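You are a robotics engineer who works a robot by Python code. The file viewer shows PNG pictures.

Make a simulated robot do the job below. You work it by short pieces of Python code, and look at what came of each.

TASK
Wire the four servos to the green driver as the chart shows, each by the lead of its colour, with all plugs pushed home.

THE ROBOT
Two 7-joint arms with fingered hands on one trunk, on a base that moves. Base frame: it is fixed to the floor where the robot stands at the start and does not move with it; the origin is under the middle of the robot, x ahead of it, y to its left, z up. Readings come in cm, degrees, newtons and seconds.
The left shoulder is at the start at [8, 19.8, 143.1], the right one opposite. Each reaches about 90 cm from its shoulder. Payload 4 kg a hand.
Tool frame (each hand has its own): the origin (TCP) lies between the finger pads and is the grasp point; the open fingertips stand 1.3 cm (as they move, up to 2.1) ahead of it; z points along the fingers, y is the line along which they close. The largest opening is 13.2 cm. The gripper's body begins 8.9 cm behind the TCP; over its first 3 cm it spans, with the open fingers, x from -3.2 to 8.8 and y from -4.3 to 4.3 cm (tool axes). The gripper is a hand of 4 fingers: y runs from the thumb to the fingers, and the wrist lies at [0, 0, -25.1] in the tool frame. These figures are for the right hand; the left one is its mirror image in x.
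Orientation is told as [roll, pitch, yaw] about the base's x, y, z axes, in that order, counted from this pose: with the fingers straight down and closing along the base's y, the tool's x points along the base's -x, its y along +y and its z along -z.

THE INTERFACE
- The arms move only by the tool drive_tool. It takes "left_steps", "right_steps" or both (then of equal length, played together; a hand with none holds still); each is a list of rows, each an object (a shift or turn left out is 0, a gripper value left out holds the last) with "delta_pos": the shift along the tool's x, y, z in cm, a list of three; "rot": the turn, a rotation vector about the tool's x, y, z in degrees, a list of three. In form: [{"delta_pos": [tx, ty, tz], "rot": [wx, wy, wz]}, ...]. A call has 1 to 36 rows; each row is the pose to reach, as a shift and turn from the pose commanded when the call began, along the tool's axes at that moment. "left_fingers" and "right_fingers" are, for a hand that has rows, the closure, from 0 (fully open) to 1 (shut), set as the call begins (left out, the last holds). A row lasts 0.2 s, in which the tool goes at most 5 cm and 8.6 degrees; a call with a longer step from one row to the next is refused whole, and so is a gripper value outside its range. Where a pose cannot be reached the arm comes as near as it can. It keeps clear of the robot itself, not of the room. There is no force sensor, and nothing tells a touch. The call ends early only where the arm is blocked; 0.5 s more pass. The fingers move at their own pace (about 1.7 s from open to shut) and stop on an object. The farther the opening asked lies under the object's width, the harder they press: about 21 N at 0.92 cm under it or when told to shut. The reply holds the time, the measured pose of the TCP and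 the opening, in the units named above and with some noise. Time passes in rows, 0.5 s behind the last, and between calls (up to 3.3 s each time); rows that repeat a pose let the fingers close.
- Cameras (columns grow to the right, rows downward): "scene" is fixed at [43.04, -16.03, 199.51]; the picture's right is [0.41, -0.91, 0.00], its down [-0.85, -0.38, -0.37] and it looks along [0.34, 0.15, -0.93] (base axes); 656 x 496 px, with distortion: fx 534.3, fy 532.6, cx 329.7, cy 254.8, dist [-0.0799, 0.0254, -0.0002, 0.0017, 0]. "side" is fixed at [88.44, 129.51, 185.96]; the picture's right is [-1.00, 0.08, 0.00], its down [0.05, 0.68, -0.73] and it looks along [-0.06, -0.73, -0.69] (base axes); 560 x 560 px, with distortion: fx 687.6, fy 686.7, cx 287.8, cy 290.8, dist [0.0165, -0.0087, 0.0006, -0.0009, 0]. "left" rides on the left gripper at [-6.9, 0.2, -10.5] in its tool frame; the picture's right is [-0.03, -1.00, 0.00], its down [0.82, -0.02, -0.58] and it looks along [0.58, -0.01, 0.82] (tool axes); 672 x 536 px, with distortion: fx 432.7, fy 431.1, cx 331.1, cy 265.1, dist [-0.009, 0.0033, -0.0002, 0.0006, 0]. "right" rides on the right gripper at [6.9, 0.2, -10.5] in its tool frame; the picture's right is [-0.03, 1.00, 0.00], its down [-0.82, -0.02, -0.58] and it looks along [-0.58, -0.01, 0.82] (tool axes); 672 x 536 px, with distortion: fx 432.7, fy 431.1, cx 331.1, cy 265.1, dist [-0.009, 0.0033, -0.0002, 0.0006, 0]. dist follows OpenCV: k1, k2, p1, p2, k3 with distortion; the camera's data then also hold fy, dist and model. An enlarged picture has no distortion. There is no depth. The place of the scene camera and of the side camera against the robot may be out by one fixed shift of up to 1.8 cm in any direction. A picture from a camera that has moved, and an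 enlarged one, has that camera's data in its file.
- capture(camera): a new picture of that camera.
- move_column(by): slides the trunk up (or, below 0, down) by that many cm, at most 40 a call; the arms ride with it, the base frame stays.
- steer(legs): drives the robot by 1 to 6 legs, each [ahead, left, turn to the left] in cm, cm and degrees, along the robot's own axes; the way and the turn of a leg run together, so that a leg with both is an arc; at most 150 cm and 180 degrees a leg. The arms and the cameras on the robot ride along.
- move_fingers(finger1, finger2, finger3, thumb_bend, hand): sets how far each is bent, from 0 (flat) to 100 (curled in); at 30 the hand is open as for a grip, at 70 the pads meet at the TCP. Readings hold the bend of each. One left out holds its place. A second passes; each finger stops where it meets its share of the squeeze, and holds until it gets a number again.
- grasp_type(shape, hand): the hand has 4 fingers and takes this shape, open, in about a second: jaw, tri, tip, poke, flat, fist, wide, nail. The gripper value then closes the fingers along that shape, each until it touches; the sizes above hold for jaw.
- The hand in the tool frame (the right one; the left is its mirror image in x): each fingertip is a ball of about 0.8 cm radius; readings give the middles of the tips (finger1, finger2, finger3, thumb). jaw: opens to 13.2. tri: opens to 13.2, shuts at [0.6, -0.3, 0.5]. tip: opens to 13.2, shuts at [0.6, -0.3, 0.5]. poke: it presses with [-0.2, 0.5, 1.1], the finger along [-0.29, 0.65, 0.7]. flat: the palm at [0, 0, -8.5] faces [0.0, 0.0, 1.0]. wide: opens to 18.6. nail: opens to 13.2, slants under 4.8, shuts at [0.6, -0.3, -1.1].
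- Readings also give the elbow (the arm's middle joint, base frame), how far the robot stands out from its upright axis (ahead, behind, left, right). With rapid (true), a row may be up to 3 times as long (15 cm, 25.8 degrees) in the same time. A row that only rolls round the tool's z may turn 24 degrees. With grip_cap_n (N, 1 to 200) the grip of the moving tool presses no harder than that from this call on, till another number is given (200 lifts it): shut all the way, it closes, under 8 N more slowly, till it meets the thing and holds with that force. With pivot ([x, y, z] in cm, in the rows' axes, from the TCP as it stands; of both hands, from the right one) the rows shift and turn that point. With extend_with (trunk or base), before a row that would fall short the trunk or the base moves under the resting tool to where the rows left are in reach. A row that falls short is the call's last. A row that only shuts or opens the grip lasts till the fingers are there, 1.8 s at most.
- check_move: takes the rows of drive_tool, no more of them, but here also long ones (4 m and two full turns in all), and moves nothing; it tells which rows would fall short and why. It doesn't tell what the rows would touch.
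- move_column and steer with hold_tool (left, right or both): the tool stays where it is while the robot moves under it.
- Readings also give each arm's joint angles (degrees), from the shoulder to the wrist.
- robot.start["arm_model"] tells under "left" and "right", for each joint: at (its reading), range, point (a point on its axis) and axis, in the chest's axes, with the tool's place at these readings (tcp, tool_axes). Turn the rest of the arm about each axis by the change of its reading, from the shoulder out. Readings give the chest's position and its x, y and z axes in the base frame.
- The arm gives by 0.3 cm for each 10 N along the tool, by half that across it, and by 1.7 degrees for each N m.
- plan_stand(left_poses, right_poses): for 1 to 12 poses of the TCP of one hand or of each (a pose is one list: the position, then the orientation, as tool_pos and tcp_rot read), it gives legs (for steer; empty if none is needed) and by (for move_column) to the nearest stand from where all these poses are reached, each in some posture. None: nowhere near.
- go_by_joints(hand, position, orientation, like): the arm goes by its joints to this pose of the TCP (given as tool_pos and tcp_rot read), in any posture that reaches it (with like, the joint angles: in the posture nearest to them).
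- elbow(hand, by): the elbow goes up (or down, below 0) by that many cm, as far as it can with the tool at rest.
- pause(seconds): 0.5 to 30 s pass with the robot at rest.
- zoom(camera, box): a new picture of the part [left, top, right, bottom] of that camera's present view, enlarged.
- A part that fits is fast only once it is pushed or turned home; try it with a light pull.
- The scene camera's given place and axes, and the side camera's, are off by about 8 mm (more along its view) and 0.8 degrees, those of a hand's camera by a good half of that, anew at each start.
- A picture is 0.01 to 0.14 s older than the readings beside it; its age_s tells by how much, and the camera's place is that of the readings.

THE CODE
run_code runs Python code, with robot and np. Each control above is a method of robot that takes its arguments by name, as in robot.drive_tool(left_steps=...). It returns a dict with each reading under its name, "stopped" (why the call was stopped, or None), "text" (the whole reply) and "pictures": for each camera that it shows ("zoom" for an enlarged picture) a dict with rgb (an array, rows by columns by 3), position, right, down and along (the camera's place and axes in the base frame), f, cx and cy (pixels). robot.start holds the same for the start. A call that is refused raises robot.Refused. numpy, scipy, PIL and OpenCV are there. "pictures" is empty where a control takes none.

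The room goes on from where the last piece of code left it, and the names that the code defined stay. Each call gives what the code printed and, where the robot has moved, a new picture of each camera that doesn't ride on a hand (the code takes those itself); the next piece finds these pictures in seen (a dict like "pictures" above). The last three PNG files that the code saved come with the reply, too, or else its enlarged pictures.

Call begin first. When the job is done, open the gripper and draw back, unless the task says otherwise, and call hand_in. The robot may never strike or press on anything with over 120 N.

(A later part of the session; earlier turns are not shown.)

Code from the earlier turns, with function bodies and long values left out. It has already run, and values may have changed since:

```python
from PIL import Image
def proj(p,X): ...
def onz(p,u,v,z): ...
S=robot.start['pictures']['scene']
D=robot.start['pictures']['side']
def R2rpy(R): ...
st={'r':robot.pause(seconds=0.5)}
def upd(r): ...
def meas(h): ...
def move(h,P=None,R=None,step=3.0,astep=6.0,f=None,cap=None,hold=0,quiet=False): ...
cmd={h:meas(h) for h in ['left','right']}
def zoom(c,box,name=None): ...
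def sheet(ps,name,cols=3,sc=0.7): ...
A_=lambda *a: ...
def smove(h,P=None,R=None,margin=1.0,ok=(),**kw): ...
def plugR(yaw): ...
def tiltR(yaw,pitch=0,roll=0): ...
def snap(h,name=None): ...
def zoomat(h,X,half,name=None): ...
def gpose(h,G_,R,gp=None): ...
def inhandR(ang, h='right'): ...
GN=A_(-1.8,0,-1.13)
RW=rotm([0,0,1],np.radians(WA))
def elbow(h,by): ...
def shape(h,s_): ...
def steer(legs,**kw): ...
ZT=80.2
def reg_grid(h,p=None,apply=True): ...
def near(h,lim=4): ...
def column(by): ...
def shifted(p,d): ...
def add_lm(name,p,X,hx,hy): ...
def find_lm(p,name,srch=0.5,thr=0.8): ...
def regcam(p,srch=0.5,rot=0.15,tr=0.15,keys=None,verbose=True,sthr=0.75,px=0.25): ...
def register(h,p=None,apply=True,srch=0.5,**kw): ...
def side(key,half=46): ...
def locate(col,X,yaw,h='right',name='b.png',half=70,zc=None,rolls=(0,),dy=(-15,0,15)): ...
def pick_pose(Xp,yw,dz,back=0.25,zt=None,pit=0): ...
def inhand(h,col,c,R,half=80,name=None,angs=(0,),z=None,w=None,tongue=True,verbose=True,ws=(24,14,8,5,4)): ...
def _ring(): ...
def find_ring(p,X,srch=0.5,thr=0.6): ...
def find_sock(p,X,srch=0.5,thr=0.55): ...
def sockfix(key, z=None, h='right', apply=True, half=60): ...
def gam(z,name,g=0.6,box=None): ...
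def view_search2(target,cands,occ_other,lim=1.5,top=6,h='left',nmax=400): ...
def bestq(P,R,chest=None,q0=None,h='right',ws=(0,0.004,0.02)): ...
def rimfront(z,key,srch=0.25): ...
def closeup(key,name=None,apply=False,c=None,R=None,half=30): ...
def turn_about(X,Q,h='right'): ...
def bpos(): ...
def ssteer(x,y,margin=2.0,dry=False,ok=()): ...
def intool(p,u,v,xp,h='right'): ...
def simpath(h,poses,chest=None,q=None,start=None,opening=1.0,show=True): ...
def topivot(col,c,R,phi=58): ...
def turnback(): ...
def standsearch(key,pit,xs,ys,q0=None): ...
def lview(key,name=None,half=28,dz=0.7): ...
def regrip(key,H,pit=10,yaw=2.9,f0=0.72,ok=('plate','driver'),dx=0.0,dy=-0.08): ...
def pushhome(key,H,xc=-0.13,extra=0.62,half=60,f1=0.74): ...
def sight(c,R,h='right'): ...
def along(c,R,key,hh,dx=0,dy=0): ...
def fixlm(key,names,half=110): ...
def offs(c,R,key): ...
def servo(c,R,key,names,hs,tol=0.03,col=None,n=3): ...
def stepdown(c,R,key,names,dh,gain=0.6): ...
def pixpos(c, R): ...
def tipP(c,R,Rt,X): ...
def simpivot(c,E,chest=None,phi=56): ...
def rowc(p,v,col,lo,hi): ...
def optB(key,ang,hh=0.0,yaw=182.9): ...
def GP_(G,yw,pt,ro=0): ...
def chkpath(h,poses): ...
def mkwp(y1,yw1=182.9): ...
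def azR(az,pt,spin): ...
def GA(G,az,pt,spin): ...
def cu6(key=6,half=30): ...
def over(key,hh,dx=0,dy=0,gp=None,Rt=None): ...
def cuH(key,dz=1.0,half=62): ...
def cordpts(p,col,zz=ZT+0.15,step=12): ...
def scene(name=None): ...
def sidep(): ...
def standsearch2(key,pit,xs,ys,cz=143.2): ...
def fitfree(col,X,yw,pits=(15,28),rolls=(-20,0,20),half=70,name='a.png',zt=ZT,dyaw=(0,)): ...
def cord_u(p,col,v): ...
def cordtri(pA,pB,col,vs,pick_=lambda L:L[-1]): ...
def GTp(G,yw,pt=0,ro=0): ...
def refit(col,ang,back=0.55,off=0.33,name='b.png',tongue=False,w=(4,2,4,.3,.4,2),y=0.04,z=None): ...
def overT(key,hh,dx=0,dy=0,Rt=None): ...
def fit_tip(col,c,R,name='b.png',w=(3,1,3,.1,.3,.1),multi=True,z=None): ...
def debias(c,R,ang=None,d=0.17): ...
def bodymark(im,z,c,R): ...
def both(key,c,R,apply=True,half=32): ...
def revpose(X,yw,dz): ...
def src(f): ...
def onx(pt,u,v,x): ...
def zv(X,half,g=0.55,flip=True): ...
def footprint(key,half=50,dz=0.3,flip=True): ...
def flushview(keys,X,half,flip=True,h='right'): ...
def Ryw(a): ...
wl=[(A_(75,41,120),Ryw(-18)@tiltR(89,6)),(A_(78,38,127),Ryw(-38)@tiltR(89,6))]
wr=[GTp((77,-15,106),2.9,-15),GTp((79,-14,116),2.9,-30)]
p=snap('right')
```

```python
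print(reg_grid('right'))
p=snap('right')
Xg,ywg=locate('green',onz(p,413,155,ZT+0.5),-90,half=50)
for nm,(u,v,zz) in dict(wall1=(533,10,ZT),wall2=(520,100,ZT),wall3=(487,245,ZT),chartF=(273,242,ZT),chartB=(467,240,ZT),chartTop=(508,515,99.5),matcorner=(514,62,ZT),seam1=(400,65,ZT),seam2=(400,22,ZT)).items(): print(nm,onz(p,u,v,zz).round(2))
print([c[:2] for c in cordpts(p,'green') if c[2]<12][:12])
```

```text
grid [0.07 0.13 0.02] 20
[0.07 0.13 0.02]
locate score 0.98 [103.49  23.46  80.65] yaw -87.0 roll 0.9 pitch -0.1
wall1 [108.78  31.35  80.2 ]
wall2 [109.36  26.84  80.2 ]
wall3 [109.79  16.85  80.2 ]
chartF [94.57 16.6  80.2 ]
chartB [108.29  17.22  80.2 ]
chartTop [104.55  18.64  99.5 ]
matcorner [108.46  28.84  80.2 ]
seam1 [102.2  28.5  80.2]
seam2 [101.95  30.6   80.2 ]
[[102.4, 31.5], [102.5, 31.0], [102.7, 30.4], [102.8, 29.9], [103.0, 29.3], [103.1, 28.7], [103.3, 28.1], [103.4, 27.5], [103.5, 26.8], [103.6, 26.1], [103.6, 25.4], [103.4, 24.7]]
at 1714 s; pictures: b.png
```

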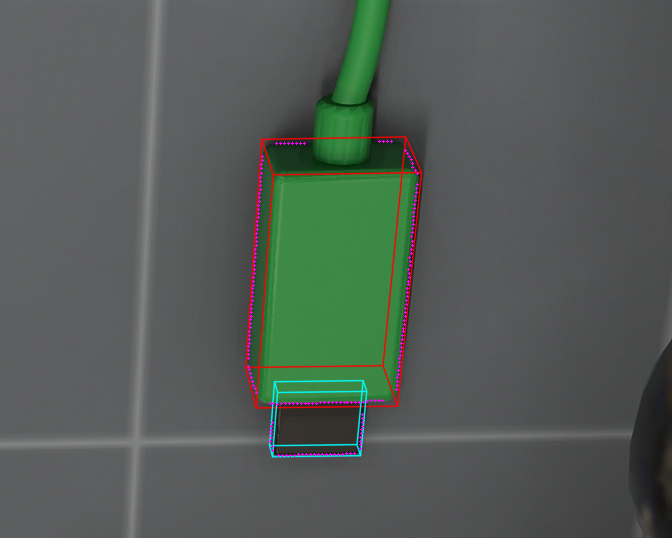

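```python
move('right',f=0.45,hold=3,quiet=True);tips=np.array(st['r']['right_fingertips']);print(tips)
Rs=tiltR(-87,0);far=[t for t in tips if t[0]<0 and (Rs@t)[0]>0][0];print(far)
def fpose(X): return np.array(X)-Rs@far,Rs
X0=A_(Xg[0],Xg[1],0)+RW@A_(0.65+0.8+0.55,0.25,0)
smove('right',*fpose(X0+[-1.0,0.5,ZT+8]),step=2,margin=1.5,hold=1)
print(st['r']['right_elbow'],near('right',6))
smove('right',*fpose(X0+[0,0,ZT+3.0]),step=1.2,margin=1.0,hold=2,ok=('table',))
print(reg_grid('right'));print(st['r']['right_elbow'],near('right',6))
Image.fromarray(snap('right')['rgb']).save('a.png')
```

```text
[[ 1.71  4.48  0.48]
 [-1.79  4.43  0.55]
 [-1.78 -4.53  0.55]
 [ 1.85 -4.4   0.57]]
[-1.79  4.43  0.55]
right [99.63 26.05 88.9 ] [0.0, 0.1, -87.0] err [-0.33  0.18  0.15] 0.1 open 7.29 q [-8.7, 11.4, 49.1, 22.8, 149.2, 100.3, 154.8]
[70.08, 21.16, 121.47] {'chart': (4.9, 'palm'), 'servos': (5.4, 'finger'), 'back': (3.2, 'finger')}
right [100.84  25.35  83.99] [0.1, 0.1, -87.0] err [-0.12 -0.02  0.24] 0.14 open 7.29 q [-7.8, 21.5, 33.6, 20.0, 153.9, 89.3, 158.5]
   near {'chart': (2.6, 'box'), 'back': (2.2, 'finger'), 'table': (2.6, 'finger')}
grid [ 0.01 -0.04  0.08] 6
[ 0.01 -0.04  0.08]
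[72.1, 21.35, 120.73] {'chart': (2.6, 'box'), 'servos': (5.5, 'finger'), 'plate': (5.9, 'finger'), 'back': (2.2, 'finger'), 'table': (2.6, 'finger')}
at 1719 s; pictures: scene, side, a.png
```

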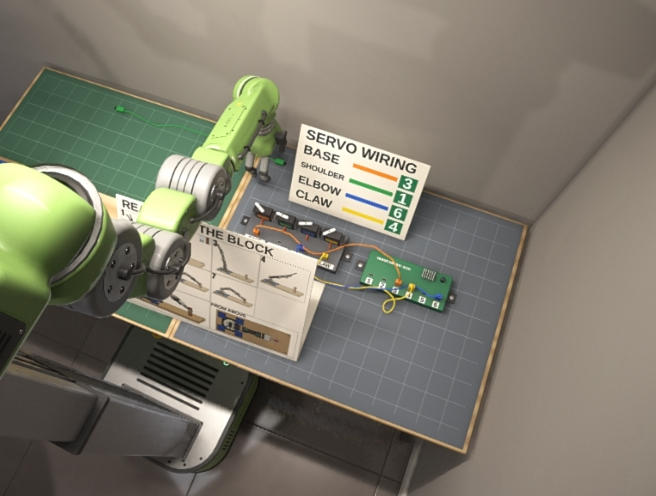

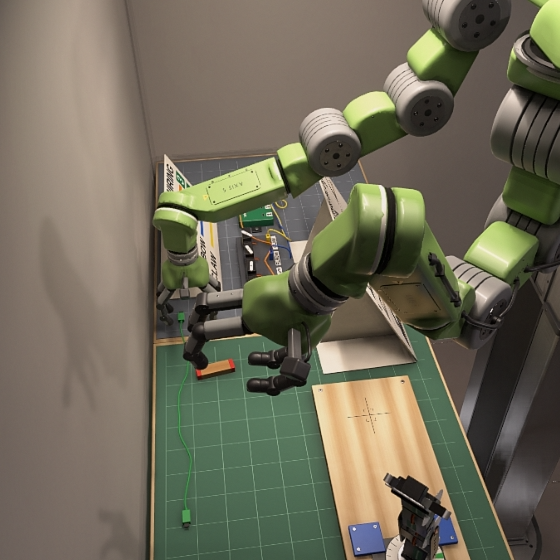

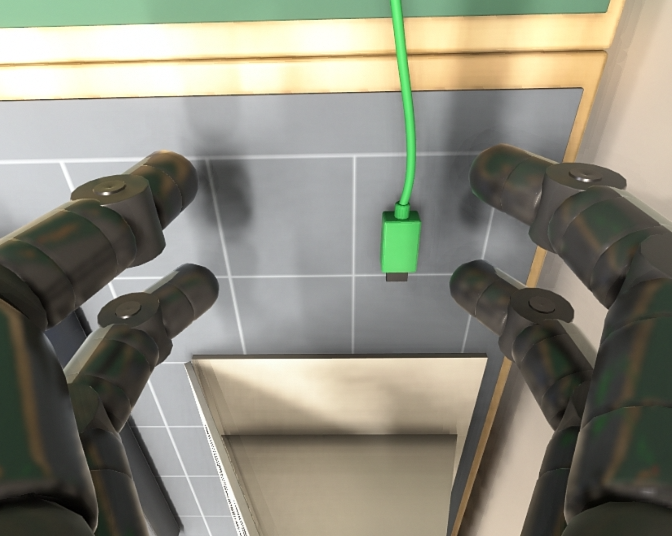

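```python
move('right',*fpose(X0+[0,0,ZT+0.88]),step=0.6,hold=1)
move('right',*fpose(X0+RW@A_(-1.6,0,ZT+0.88)),step=0.3,hold=1,quiet=True);p1=snap('right')
move('right',*fpose(X0+RW@A_(-3.0,0,ZT+0.88)),step=0.3,hold=1,quiet=True);p2=snap('right')
move('right',*fpose(X0+RW@A_(-2.5,0,ZT+0.95)),step=0.3,hold=0,quiet=True)
move('right',*fpose(X0+RW@A_(-2.0,0,ZT+3.5)),step=0.8,hold=2,quiet=True)
print(reg_grid('right'))
Xg,ywg=locate('green',Xg+RW@A_(-2.4,0,0),-87,half=80,dy=(-30,-15,0,15,30))
sheet([p1,p2],'a.png',2,0.8)
```

```text
right [100.69  25.34  81.68] [0.0, 0.1, -87.0] err [-0.27 -0.03  0.05] 0.1 open 7.29 q [-7.9, 25.3, 26.8, 19.7, 155.5, 85.1, 160.2]
grid [-0.03  0.02 -0.05] 6
[-0.03  0.02 -0.05]
locate score 0.96 [100.98  23.35  80.63] yaw -99.2 roll 2.2 pitch -0.2
at 1725 s; pictures: scene, side, b.png, a.png
```

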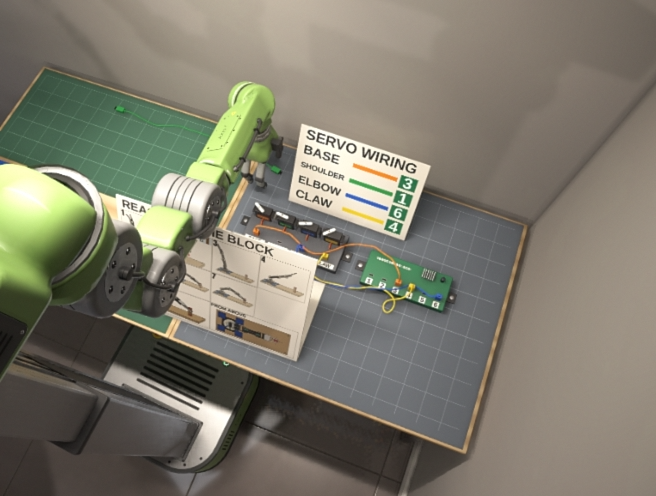

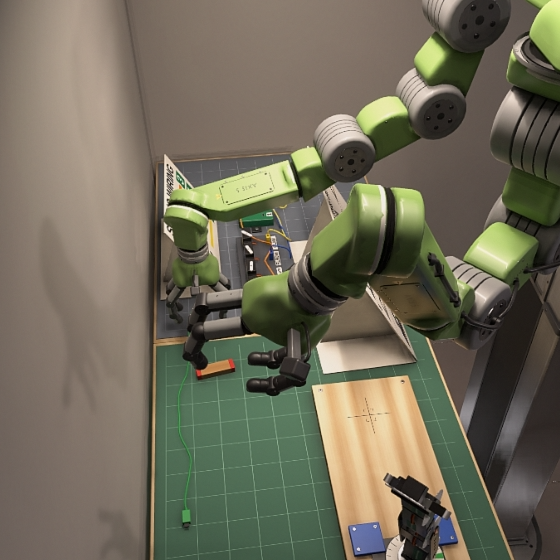

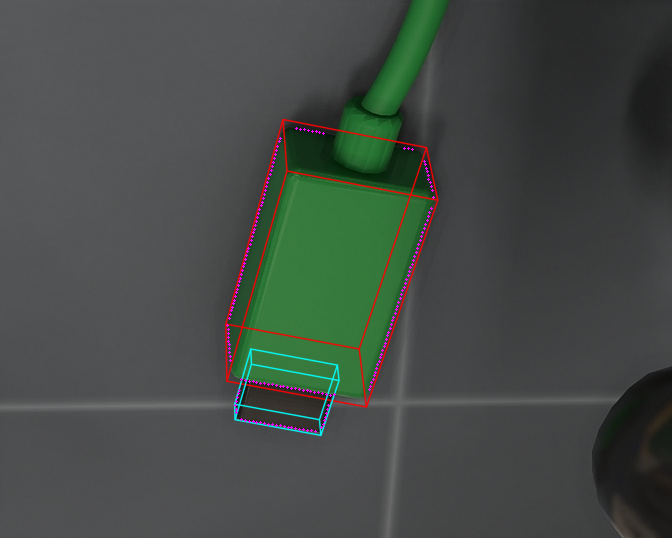

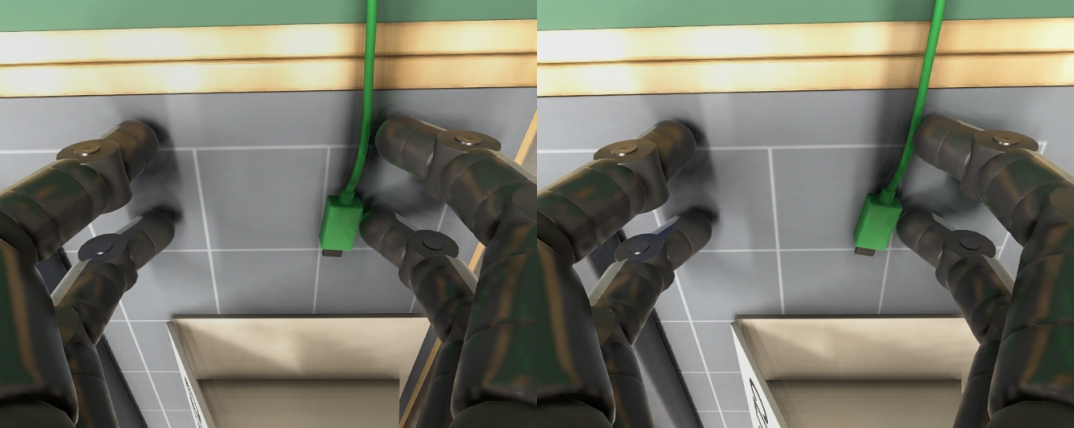

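```python
def pick_pose2(Xp,yw,yh,dz,back=0.45):
    R=tiltR(yh,0);G_=np.r_[Xp[:2],ZT+0.62+dz]-back*plugR(yw)[:,0];return gpose('right',G_,R,GN),R
move('right',f=0.82,hold=5,quiet=True)
r_=chkpath('right',[pick_pose2(Xg,ywg,-96,2.2),pick_pose2(Xg,ywg,-96,0)])
smove('right',*pick_pose2(Xg,ywg,-96,2.2),step=1.0,astep=3,hold=3,ok=('table',),margin=0.8)
Xg,ywg=locate('green',Xg,ywg)
print(near('right',6),st['r']['right_fingertips'])
Image.fromarray(snap('right')['rgb']).save('a.png')
```

```text
every row is in reach
right fingertips at the last pose, as now bent (base frame): [[103.2, 27.2, 80.9], [102.8, 23.7, 80.9], [98.8, 24.1, 80.9], [99.2, 27.7, 80.9]]
right [101.06  25.66  82.05] [-0.3, 0.0, -95.8] err [-0.19  0.07  0.16] 0.36 open 2.33 q [-8.1, 27.2, 24.3, 20.6, 155.1, 85.9, 168.9]
   near {'chart': (2.7, 'box'), 'back': (1.7, 'finger'), 'table': (2.2, 'finger')}
locate score 0.97 [100.93  23.29  80.51] yaw -99.6 roll -0.1 pitch -0.1
{'chart': (2.7, 'box'), 'servos': (5.6, 'finger'), 'back': (1.7, 'finger'), 'table': (2.2, 'finger')} [[1.86, 1.95, -1.15], [-1.78, 1.99, -1.16], [-1.78, -1.97, -1.08], [1.72, -2.0, -1.08]]
at 1729 s; pictures: scene, side, b.png, a.png
```

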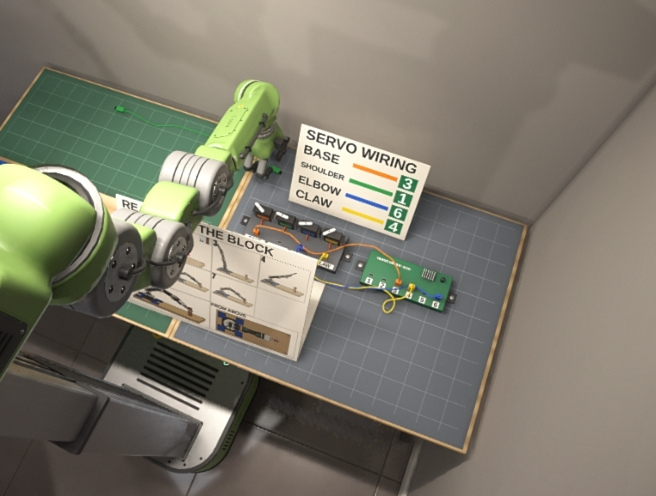

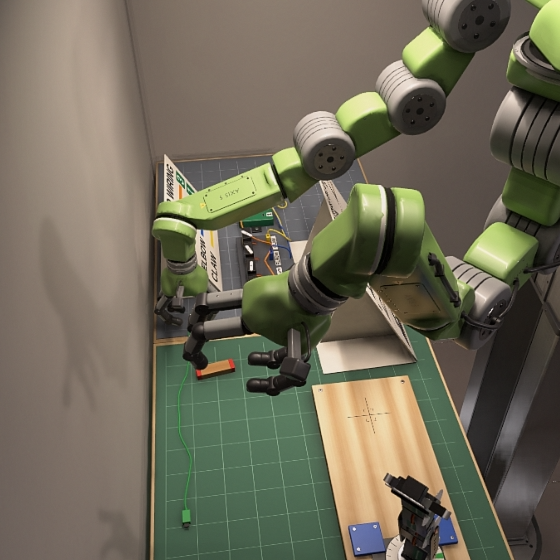

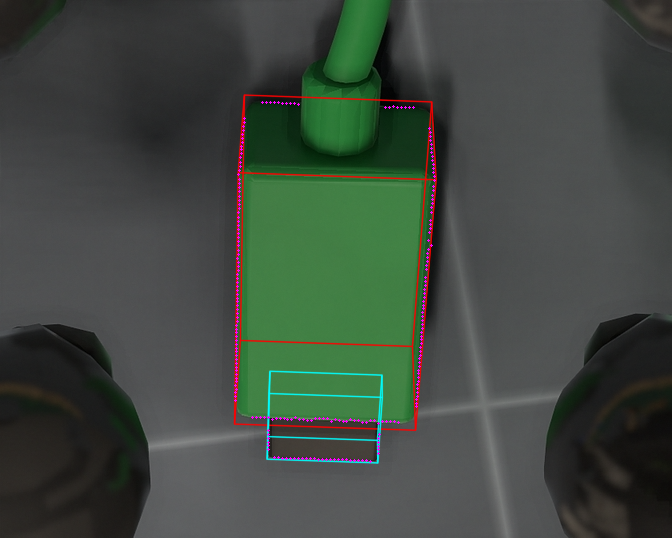

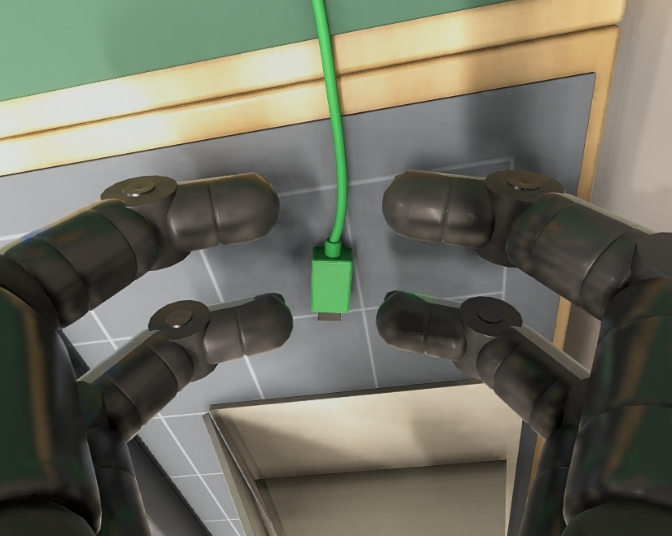

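```python
move('right',*pick_pose2(Xg,ywg,-97,1.1),hold=1,quiet=True)
move('right',*pick_pose2(Xg,ywg,-97,-0.12),step=0.5,hold=2)
move('right',f=0.96,cap=5,hold=10,quiet=True);print(st['r']['right_fingertips'])
move('right',cmd['right'][0]+[0,0,2.4],step=0.8,hold=2,quiet=True)
ch,Rh=inhand('right','green',GN+[-0.45,0,0.2],inhandR(180),name='b.png',angs=(-6,0,6))[:2]
Image.fromarray(snap('right')['rgb']).save('a.png')
```

```text
right [101.07  25.71  79.87] [-0.1, 0.1, -96.9] err [-0.16  0.19  0.3 ] 0.17 open 2.36 q [-8.0, 33.5, 15.1, 18.7, 157.5, 79.5, 172.3]
[[1.84, 1.03, -1.09], [-1.76, 1.2, -0.98], [-1.77, -1.26, -0.91], [1.83, -1.1, -1.11]]
score 0.96 rel grip [ 0.59  0.01 -0.5 ] centre [-2.41  0.03 -0.51] ang -1.0 side -1.2 twist -0.3 tip [-4.16 -0.01 -0.54]
at 1735 s; pictures: scene, side, b.png, a.png
```

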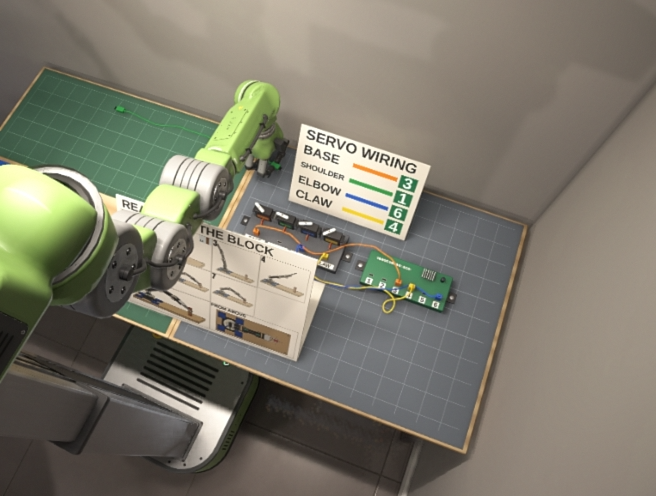

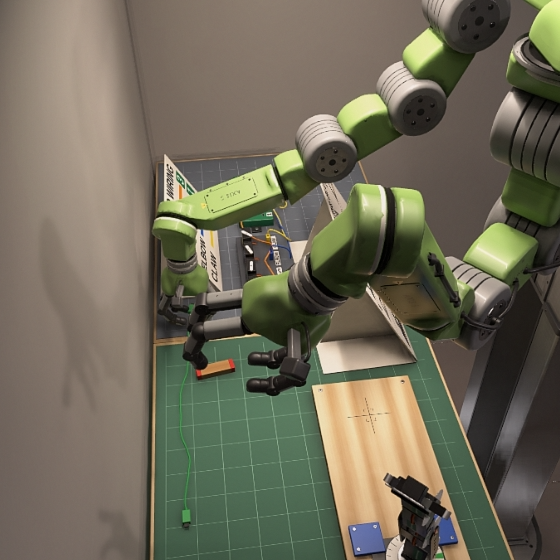

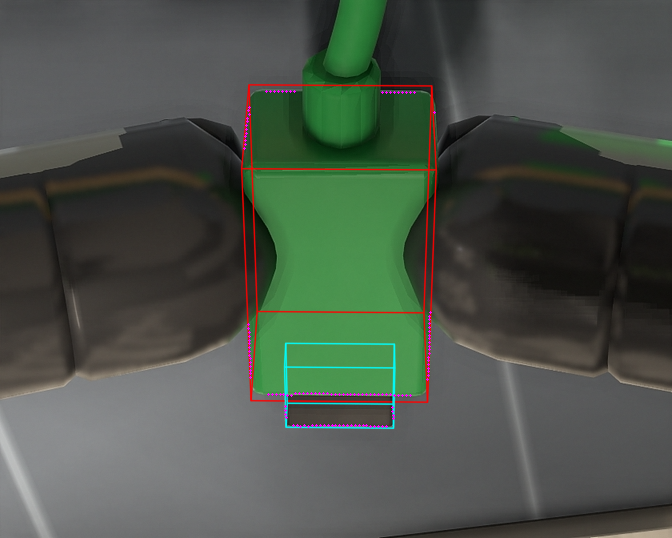

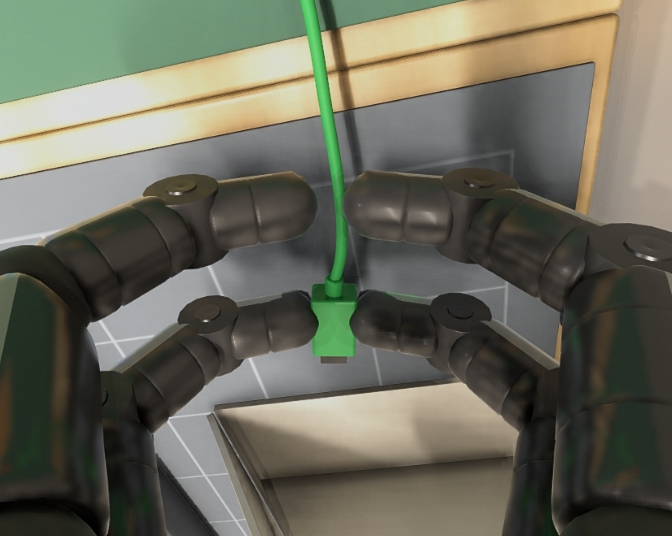

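```python
def GR(G,R): return (gpose('right',G,R,GN),R)
ch,Rh=refit('green',0)
wpk=[GR((100.3,27,89),tiltR(-85,0)),GR((99.8,34,99),tiltR(-70,0)),GR((100.3,42,111),Ryw(-22)@tiltR(-55,0)),GR((100.8,47,123),Ryw(-42)@tiltR(-45,0)),GR((100.8,48,137),Ryw(-62)@tiltR(-45,0))]
simpath('right',wpk);r_=chkpath('right',wpk)
```

```text
score 0.98 rel grip [ 0.53  0.02 -0.4 ] centre [-2.35  0.04 -0.59] ang 0.6 side -1.3 twist -0.5 tip [-4.09 -0.01 -0.57]
plan right ikerr 0.00 [-12.  16.  39.  28. 149. 101. 156.] {'chart': (3.4, 'box', np.float64(0.25)), 'back': (2.0, 'finger', np.float64(0.25)), 'table': (3.5, 'finger', np.float64(0.25))}
plan right ikerr 0.00 [-19.  13.  56.  27. 140. 118. 140.] {'back': (2.9, 'finger', np.float64(0.25))}
plan right ikerr 0.00 [-32.   1.  72.  40. 130. 115. 136.] {'back': (3.4, 'finger', np.float64(0.25))}
plan right ikerr 0.00 [-42.  -0.  79.  45. 118. 109. 134.] {}
plan right ikerr 0.00 [-47.   2.  83.  50. 108. 102. 135.] {}
every row is in reach
right fingertips at the last pose, as now bent (base frame): [[99.9, 51.4, 135.5], [101.1, 48.9, 137.8], [100.3, 47.2, 136.3], [99.2, 49.8, 134.1]]
at 1735 s; pictures: scene, side, b.png
```

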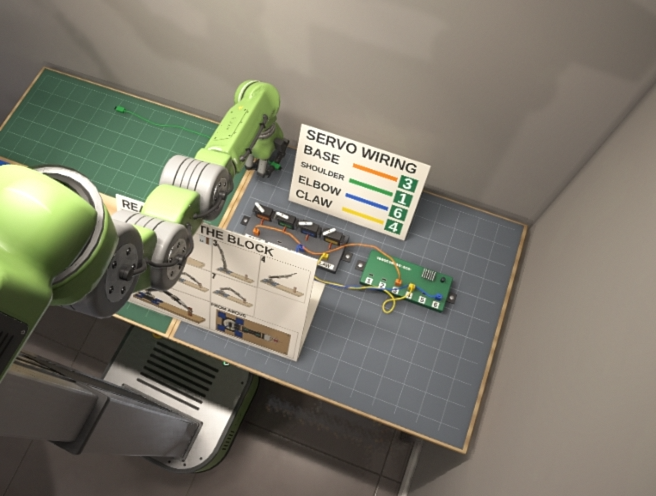

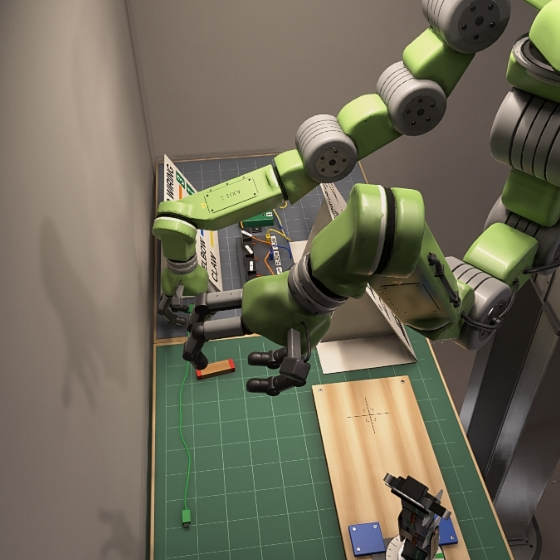

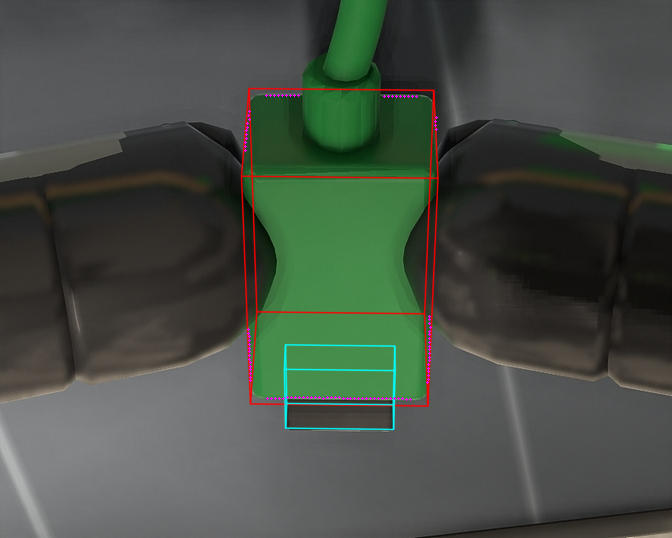

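```python
for P,R in wpk[:3]:
    smove('right',P,R,step=1.5,astep=4,ok=('table',))
ch,Rh=refit('green',0)
Image.fromarray(snap('right')['rgb']).save('a.png')
```

```text
right [99.83 28.76 88.02] [0.2, -0.3, -85.0] err [-0.31 -0.03  0.15] 0.36 open 0.59 q [-11.9, 15.1, 39.7, 30.0, 148.2, 101.9, 155.4]
right [98.89 35.76 98.01] [-0.1, 0.2, -70.1] err [-0.29  0.07  0.14] 0.24 open 0.57 q [-19.6, 12.7, 54.6, 29.1, 139.9, 119.0, 139.3]
right [ 99.59  43.6  109.71] [18.1, -12.6, -57.2] err [-0.18  0.13  0.14] 0.37 open 0.58 q [-32.5, 1.5, 69.0, 43.6, 128.9, 116.9, 135.3]
score 0.99 rel grip [ 0.58 -0.01 -0.5 ] centre [-2.41  0.04 -0.62] ang -2.2 side 0.0 twist -0.3 tip [-4.16  0.04 -0.68]
at 1742 s; pictures: scene, side, b.png, a.png
```

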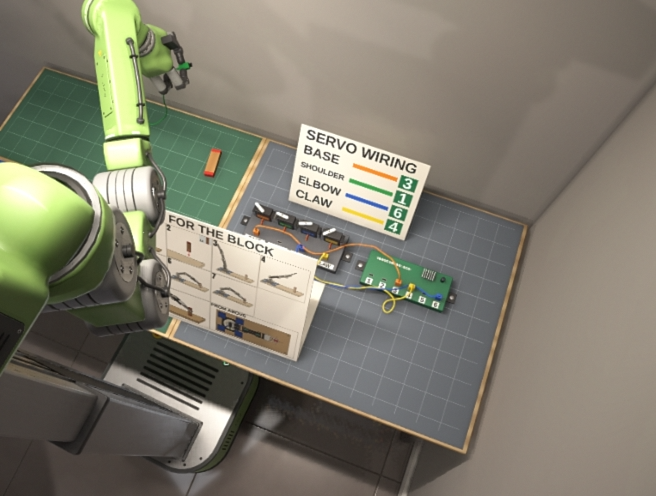

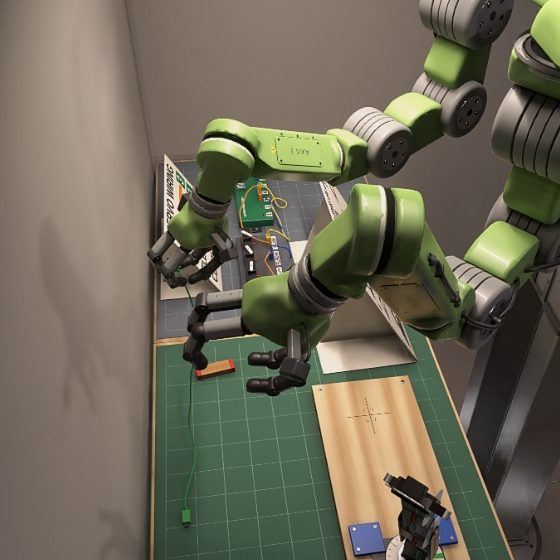

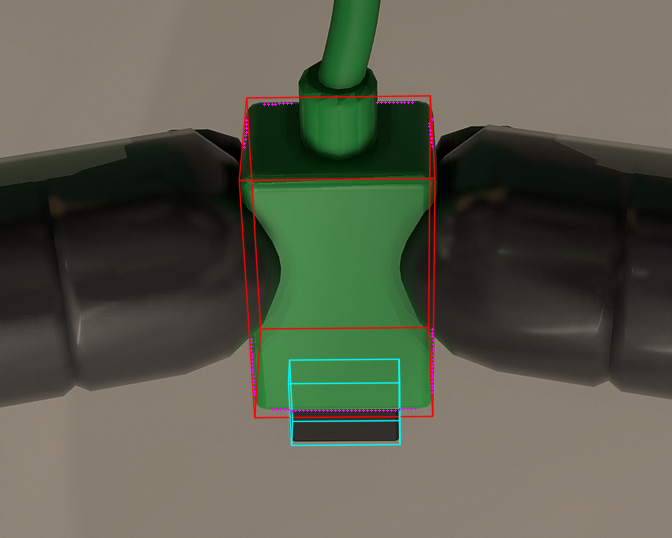

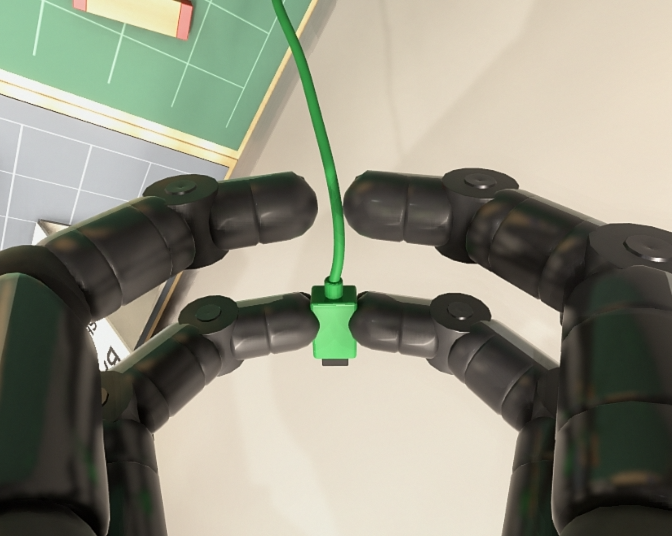

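```python
for P,R in wpk[3:]:
    smove('right',P,R,step=1.2,astep=3)
upd(robot.pause(seconds=2))
ch,Rh=refit('green',0)
print(st['r']['trunk travel left (down, up)'])
Image.fromarray(snap('right')['rgb']).save('a.png')
```

```text
right [100.5   48.32 121.41] [32.2, -28.5, -53.3] err [-0.11  0.05  0.1 ] 0.37 open 0.58 q [-42.2, 0.8, 74.8, 49.1, 117.1, 111.0, 132.5]
right [101.12  49.4  135.45] [52.8, -38.6, -64.7] err [-0.08  0.13  0.1 ] 0.21 open 0.55 q [-47.6, 3.3, 79.0, 54.0, 106.6, 103.8, 133.2]
score 1.00 rel grip [ 0.57  0.01 -0.47] centre [-2.39  0.05 -0.64] ang -1.3 side -0.3 twist 0.4 tip [-4.14  0.04 -0.68]
[-83.9, 0.1]
at 1753 s; pictures: scene, side, b.png, a.png
```

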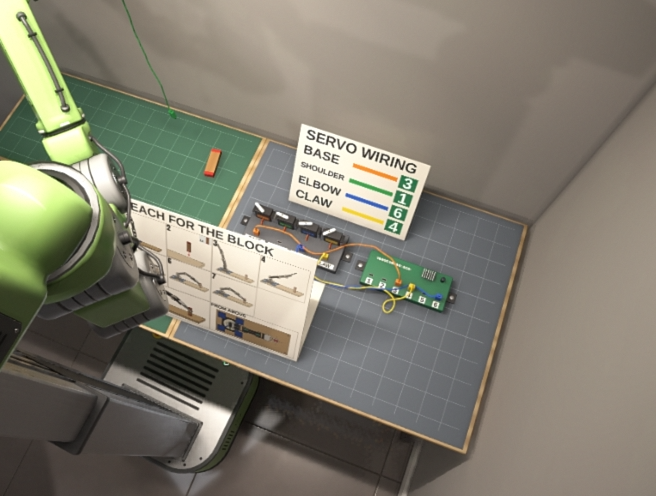

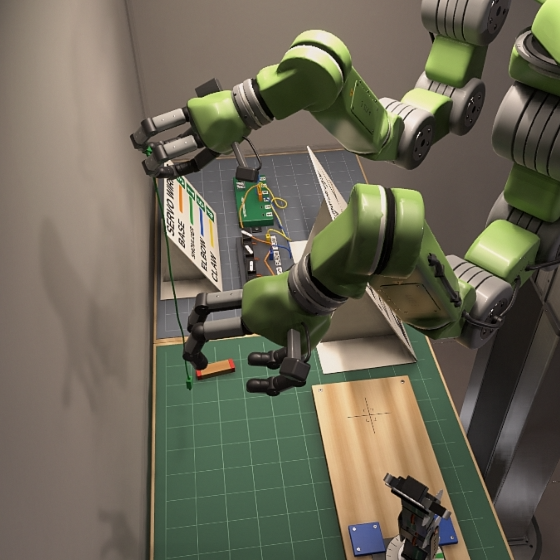

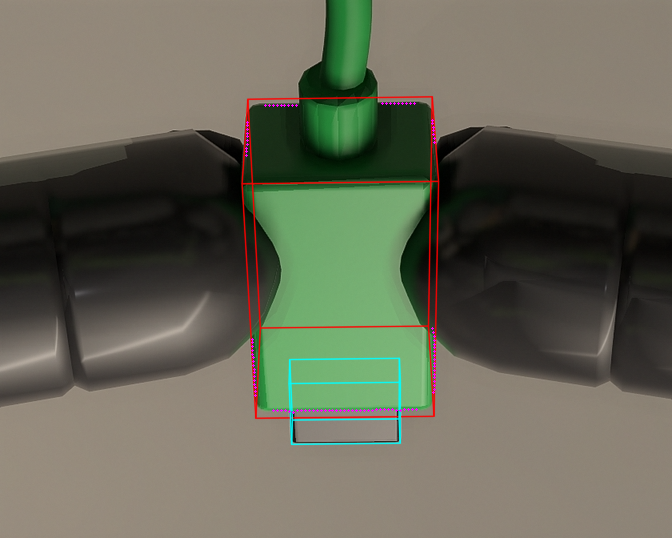

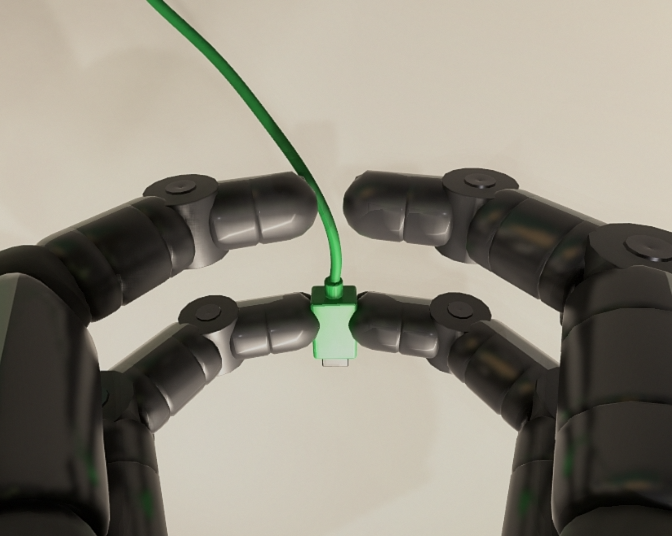

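```python
def tri2(uvS,uvD):
    A=np.zeros((3,3));b=np.zeros(3)
    for p_,uv in((S,uvS),(D,uvD)):
        o=np.array(p_['position']);d=onz(p_,*uv,80.0)-o;d/=np.linalg.norm(d);M=np.eye(3)-np.outer(d,d);A+=M;b+=M@o
    return np.linalg.solve(A,b)
print(tri2((172,116),(189,385)))
ssteer(29.5,38)
upd(robot.pause(seconds=2))
```

```text
[99.83 52.19 91.49]
{('left', 'model'): (5.7, 'upper')}
base [29.36, 38.1, -0.2] L [78.43, 78.23, 127.06] R [87.96, 49.31, 135.52] [52.8, -38.8, -64.8] chest [29.65, 38.27, 143.27]
at 1759 s; pictures: scene, side
```

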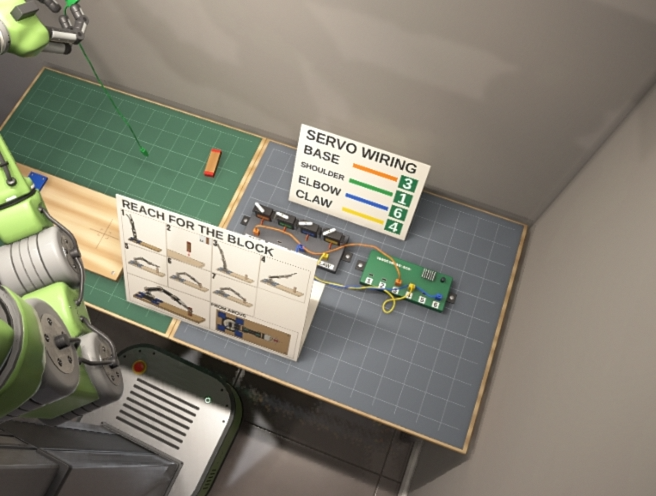

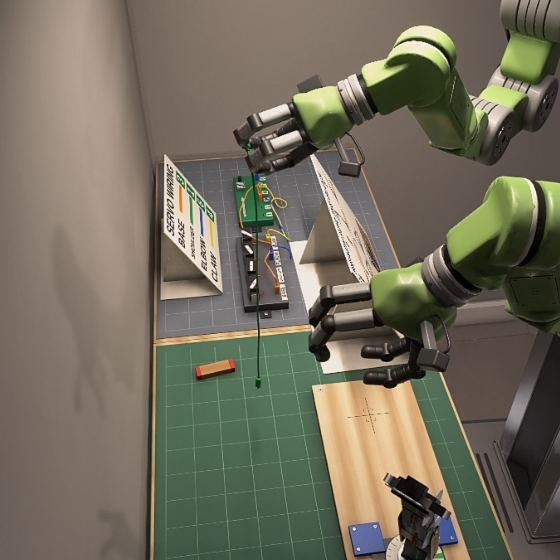

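```python
smove('right',cmd['right'][0]+[-2,0,2.5],step=0.8)
ssteer(29.5,18)
ssteer(29.5,-2)
upd(robot.pause(seconds=2))
ch,Rh=refit('green',0)
```

```text
right [ 85.92  49.29 138.03] [52.7, -38.8, -64.8] err [-0.19  0.01  0.09] 0.1 open 0.59 q [-49.7, 3.1, 82.6, 54.1, 102.6, 109.0, 129.4]
{}
base [29.61, 17.85, 0.0] L [78.46, 58.17, 127.04] R [86.1, 29.16, 137.95] [52.8, -38.7, -64.5] chest [29.82, 18.0, 143.29]
{}
base [29.64, -2.04, 0.3] L [78.48, 38.25, 127.1] R [85.99, 9.44, 137.96] [52.8, -38.7, -64.5] chest [29.81, -1.74, 143.38]
score 1.00 rel grip [ 0.56  0.01 -0.43] centre [-2.38  0.06 -0.68] ang -1.6 side -0.1 twist 0.2 tip [-4.13  0.06 -0.73]
at 1774 s; pictures: scene, side, b.png
```

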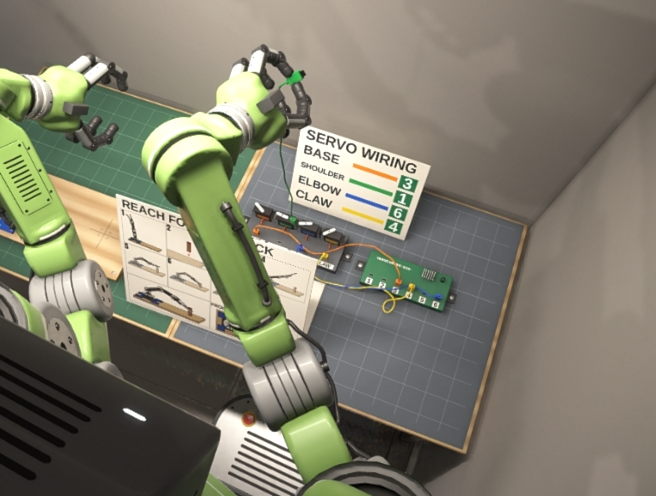

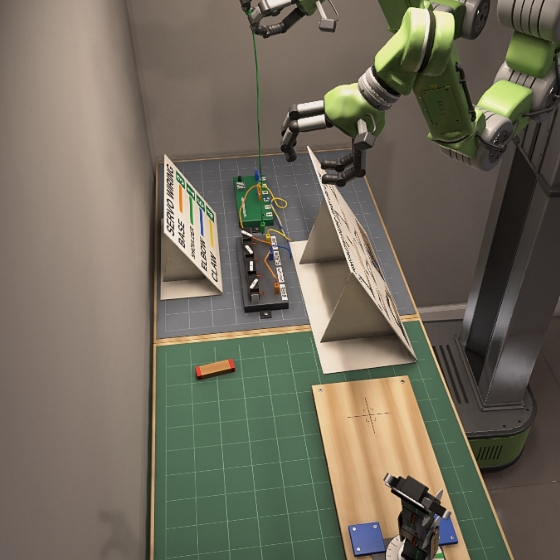

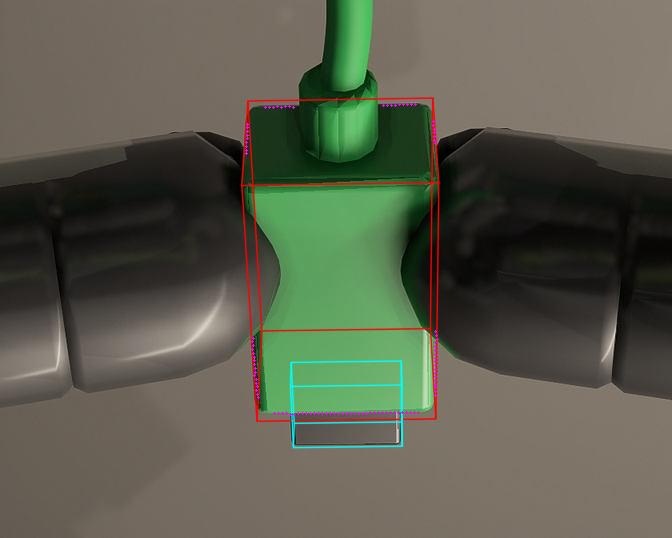

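```python
print(R2rpy(Ryw(-50)@tiltR(90,0)))
wpc=[GR((85,-4,139),Ryw(-60)@tiltR(-10,0)),GR((84,-16,138),Ryw(-58)@tiltR(25,0)),GR((80,-24,136),Ryw(-55)@tiltR(60,0)),GR((77,-29,132),Ryw(-50)@tiltR(80,0))]
simpath('right',wpc,show=True);r_=chkpath('right',wpc)
```

```text
[-50.   0.  90.]
plan right ikerr 0.00 [-34. -21.  94.  73. 115. 111.  83.] {}
plan right ikerr 0.00 [-10. -32.  94.  89. 133. 114.  32.] {}
plan right ikerr 0.00 [ 11. -39.  94.  98. 147. 121. -16.] {}
plan right ikerr 0.00 [ 25. -44.  94.  98. 155. 124. -46.] {'rwall': (3.1, 'cam', np.float64(1.0))}
every row is in reach
right fingertips at the last pose, as now bent (base frame): [[75.9, -32.4, 130.9], [76.2, -28.9, 131.4], [77.7, -29.3, 133.2], [77.3, -32.8, 132.6]]
at 1774 s; pictures: scene, side
```

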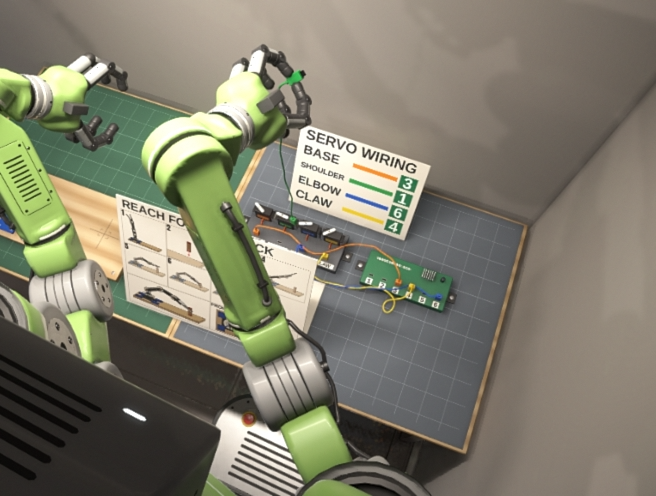

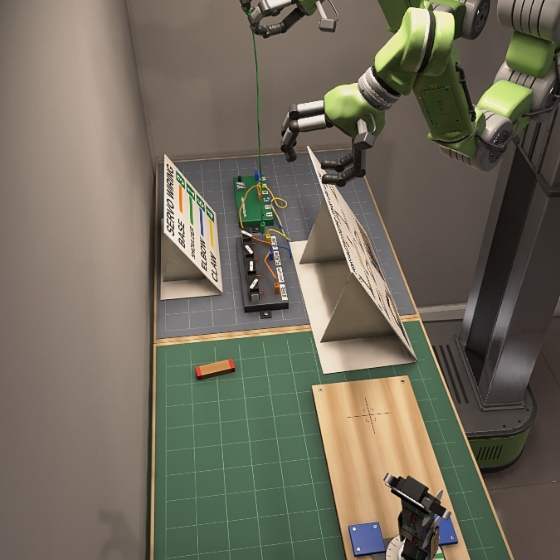

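```python
wpc[-1]=GR((77,-27,131),Ryw(-50)@tiltR(80,0))
for P,R in wpc: smove('right',P,R,step=1.2,astep=3.5,margin=2.5)
upd(robot.pause(seconds=3))
ch,Rh=refit('green',0,name=None)
zs=zoomat('scene',A_(76.5,-31,85),45) if False else None
u,v=proj(S,A_(76.5,-31,85));z1=zoom('scene',[u-45,v-34,u+45,v+34])
u,v=proj(D,A_(76.5,-31,85));z2=zoom('side',[u-30,v-30,u+30,v+30])
Image.fromarray(z1['rgb']).save('a.png');Image.fromarray(z2['rgb']).save('b.png')
```

```text
right [ 84.99  -3.86 137.17] [16.9, -58.5, -19.8] err [-0.1  -0.17  0.27] 0.25 open 0.58 q [-34.8, -15.1, 92.1, 73.4, 111.1, 116.6, 77.8]
right [ 83.95 -16.82 136.4 ] [-33.9, -50.2, 41.1] err [-0.14 -0.06  0.38] 0.16 open 0.58 q [-10.7, -26.6, 96.3, 86.0, 128.8, 121.6, 27.8]
right [ 80.39 -25.62 134.93] [-51.1, -24.2, 71.7] err [-0.02 -0.06  0.32] 0.06 open 0.58 q [10.5, -32.9, 96.1, 94.7, 142.0, 129.4, -20.6]
right [ 77.67 -28.86 130.36] [-49.6, -7.8, 83.6] err [ 0.01 -0.09  0.33] 0.17 open 0.58 q [19.8, -42.1, 95.3, 98.9, 148.6, 129.8, -46.1]
score 0.97 rel grip [ 0.58 -0.   -0.51] centre [-2.42  0.04 -0.62] ang -3.4 side -0.2 twist 0.4 tip [-4.17  0.04 -0.73]
at 1790 s; pictures: scene, side, a.png, b.png
```

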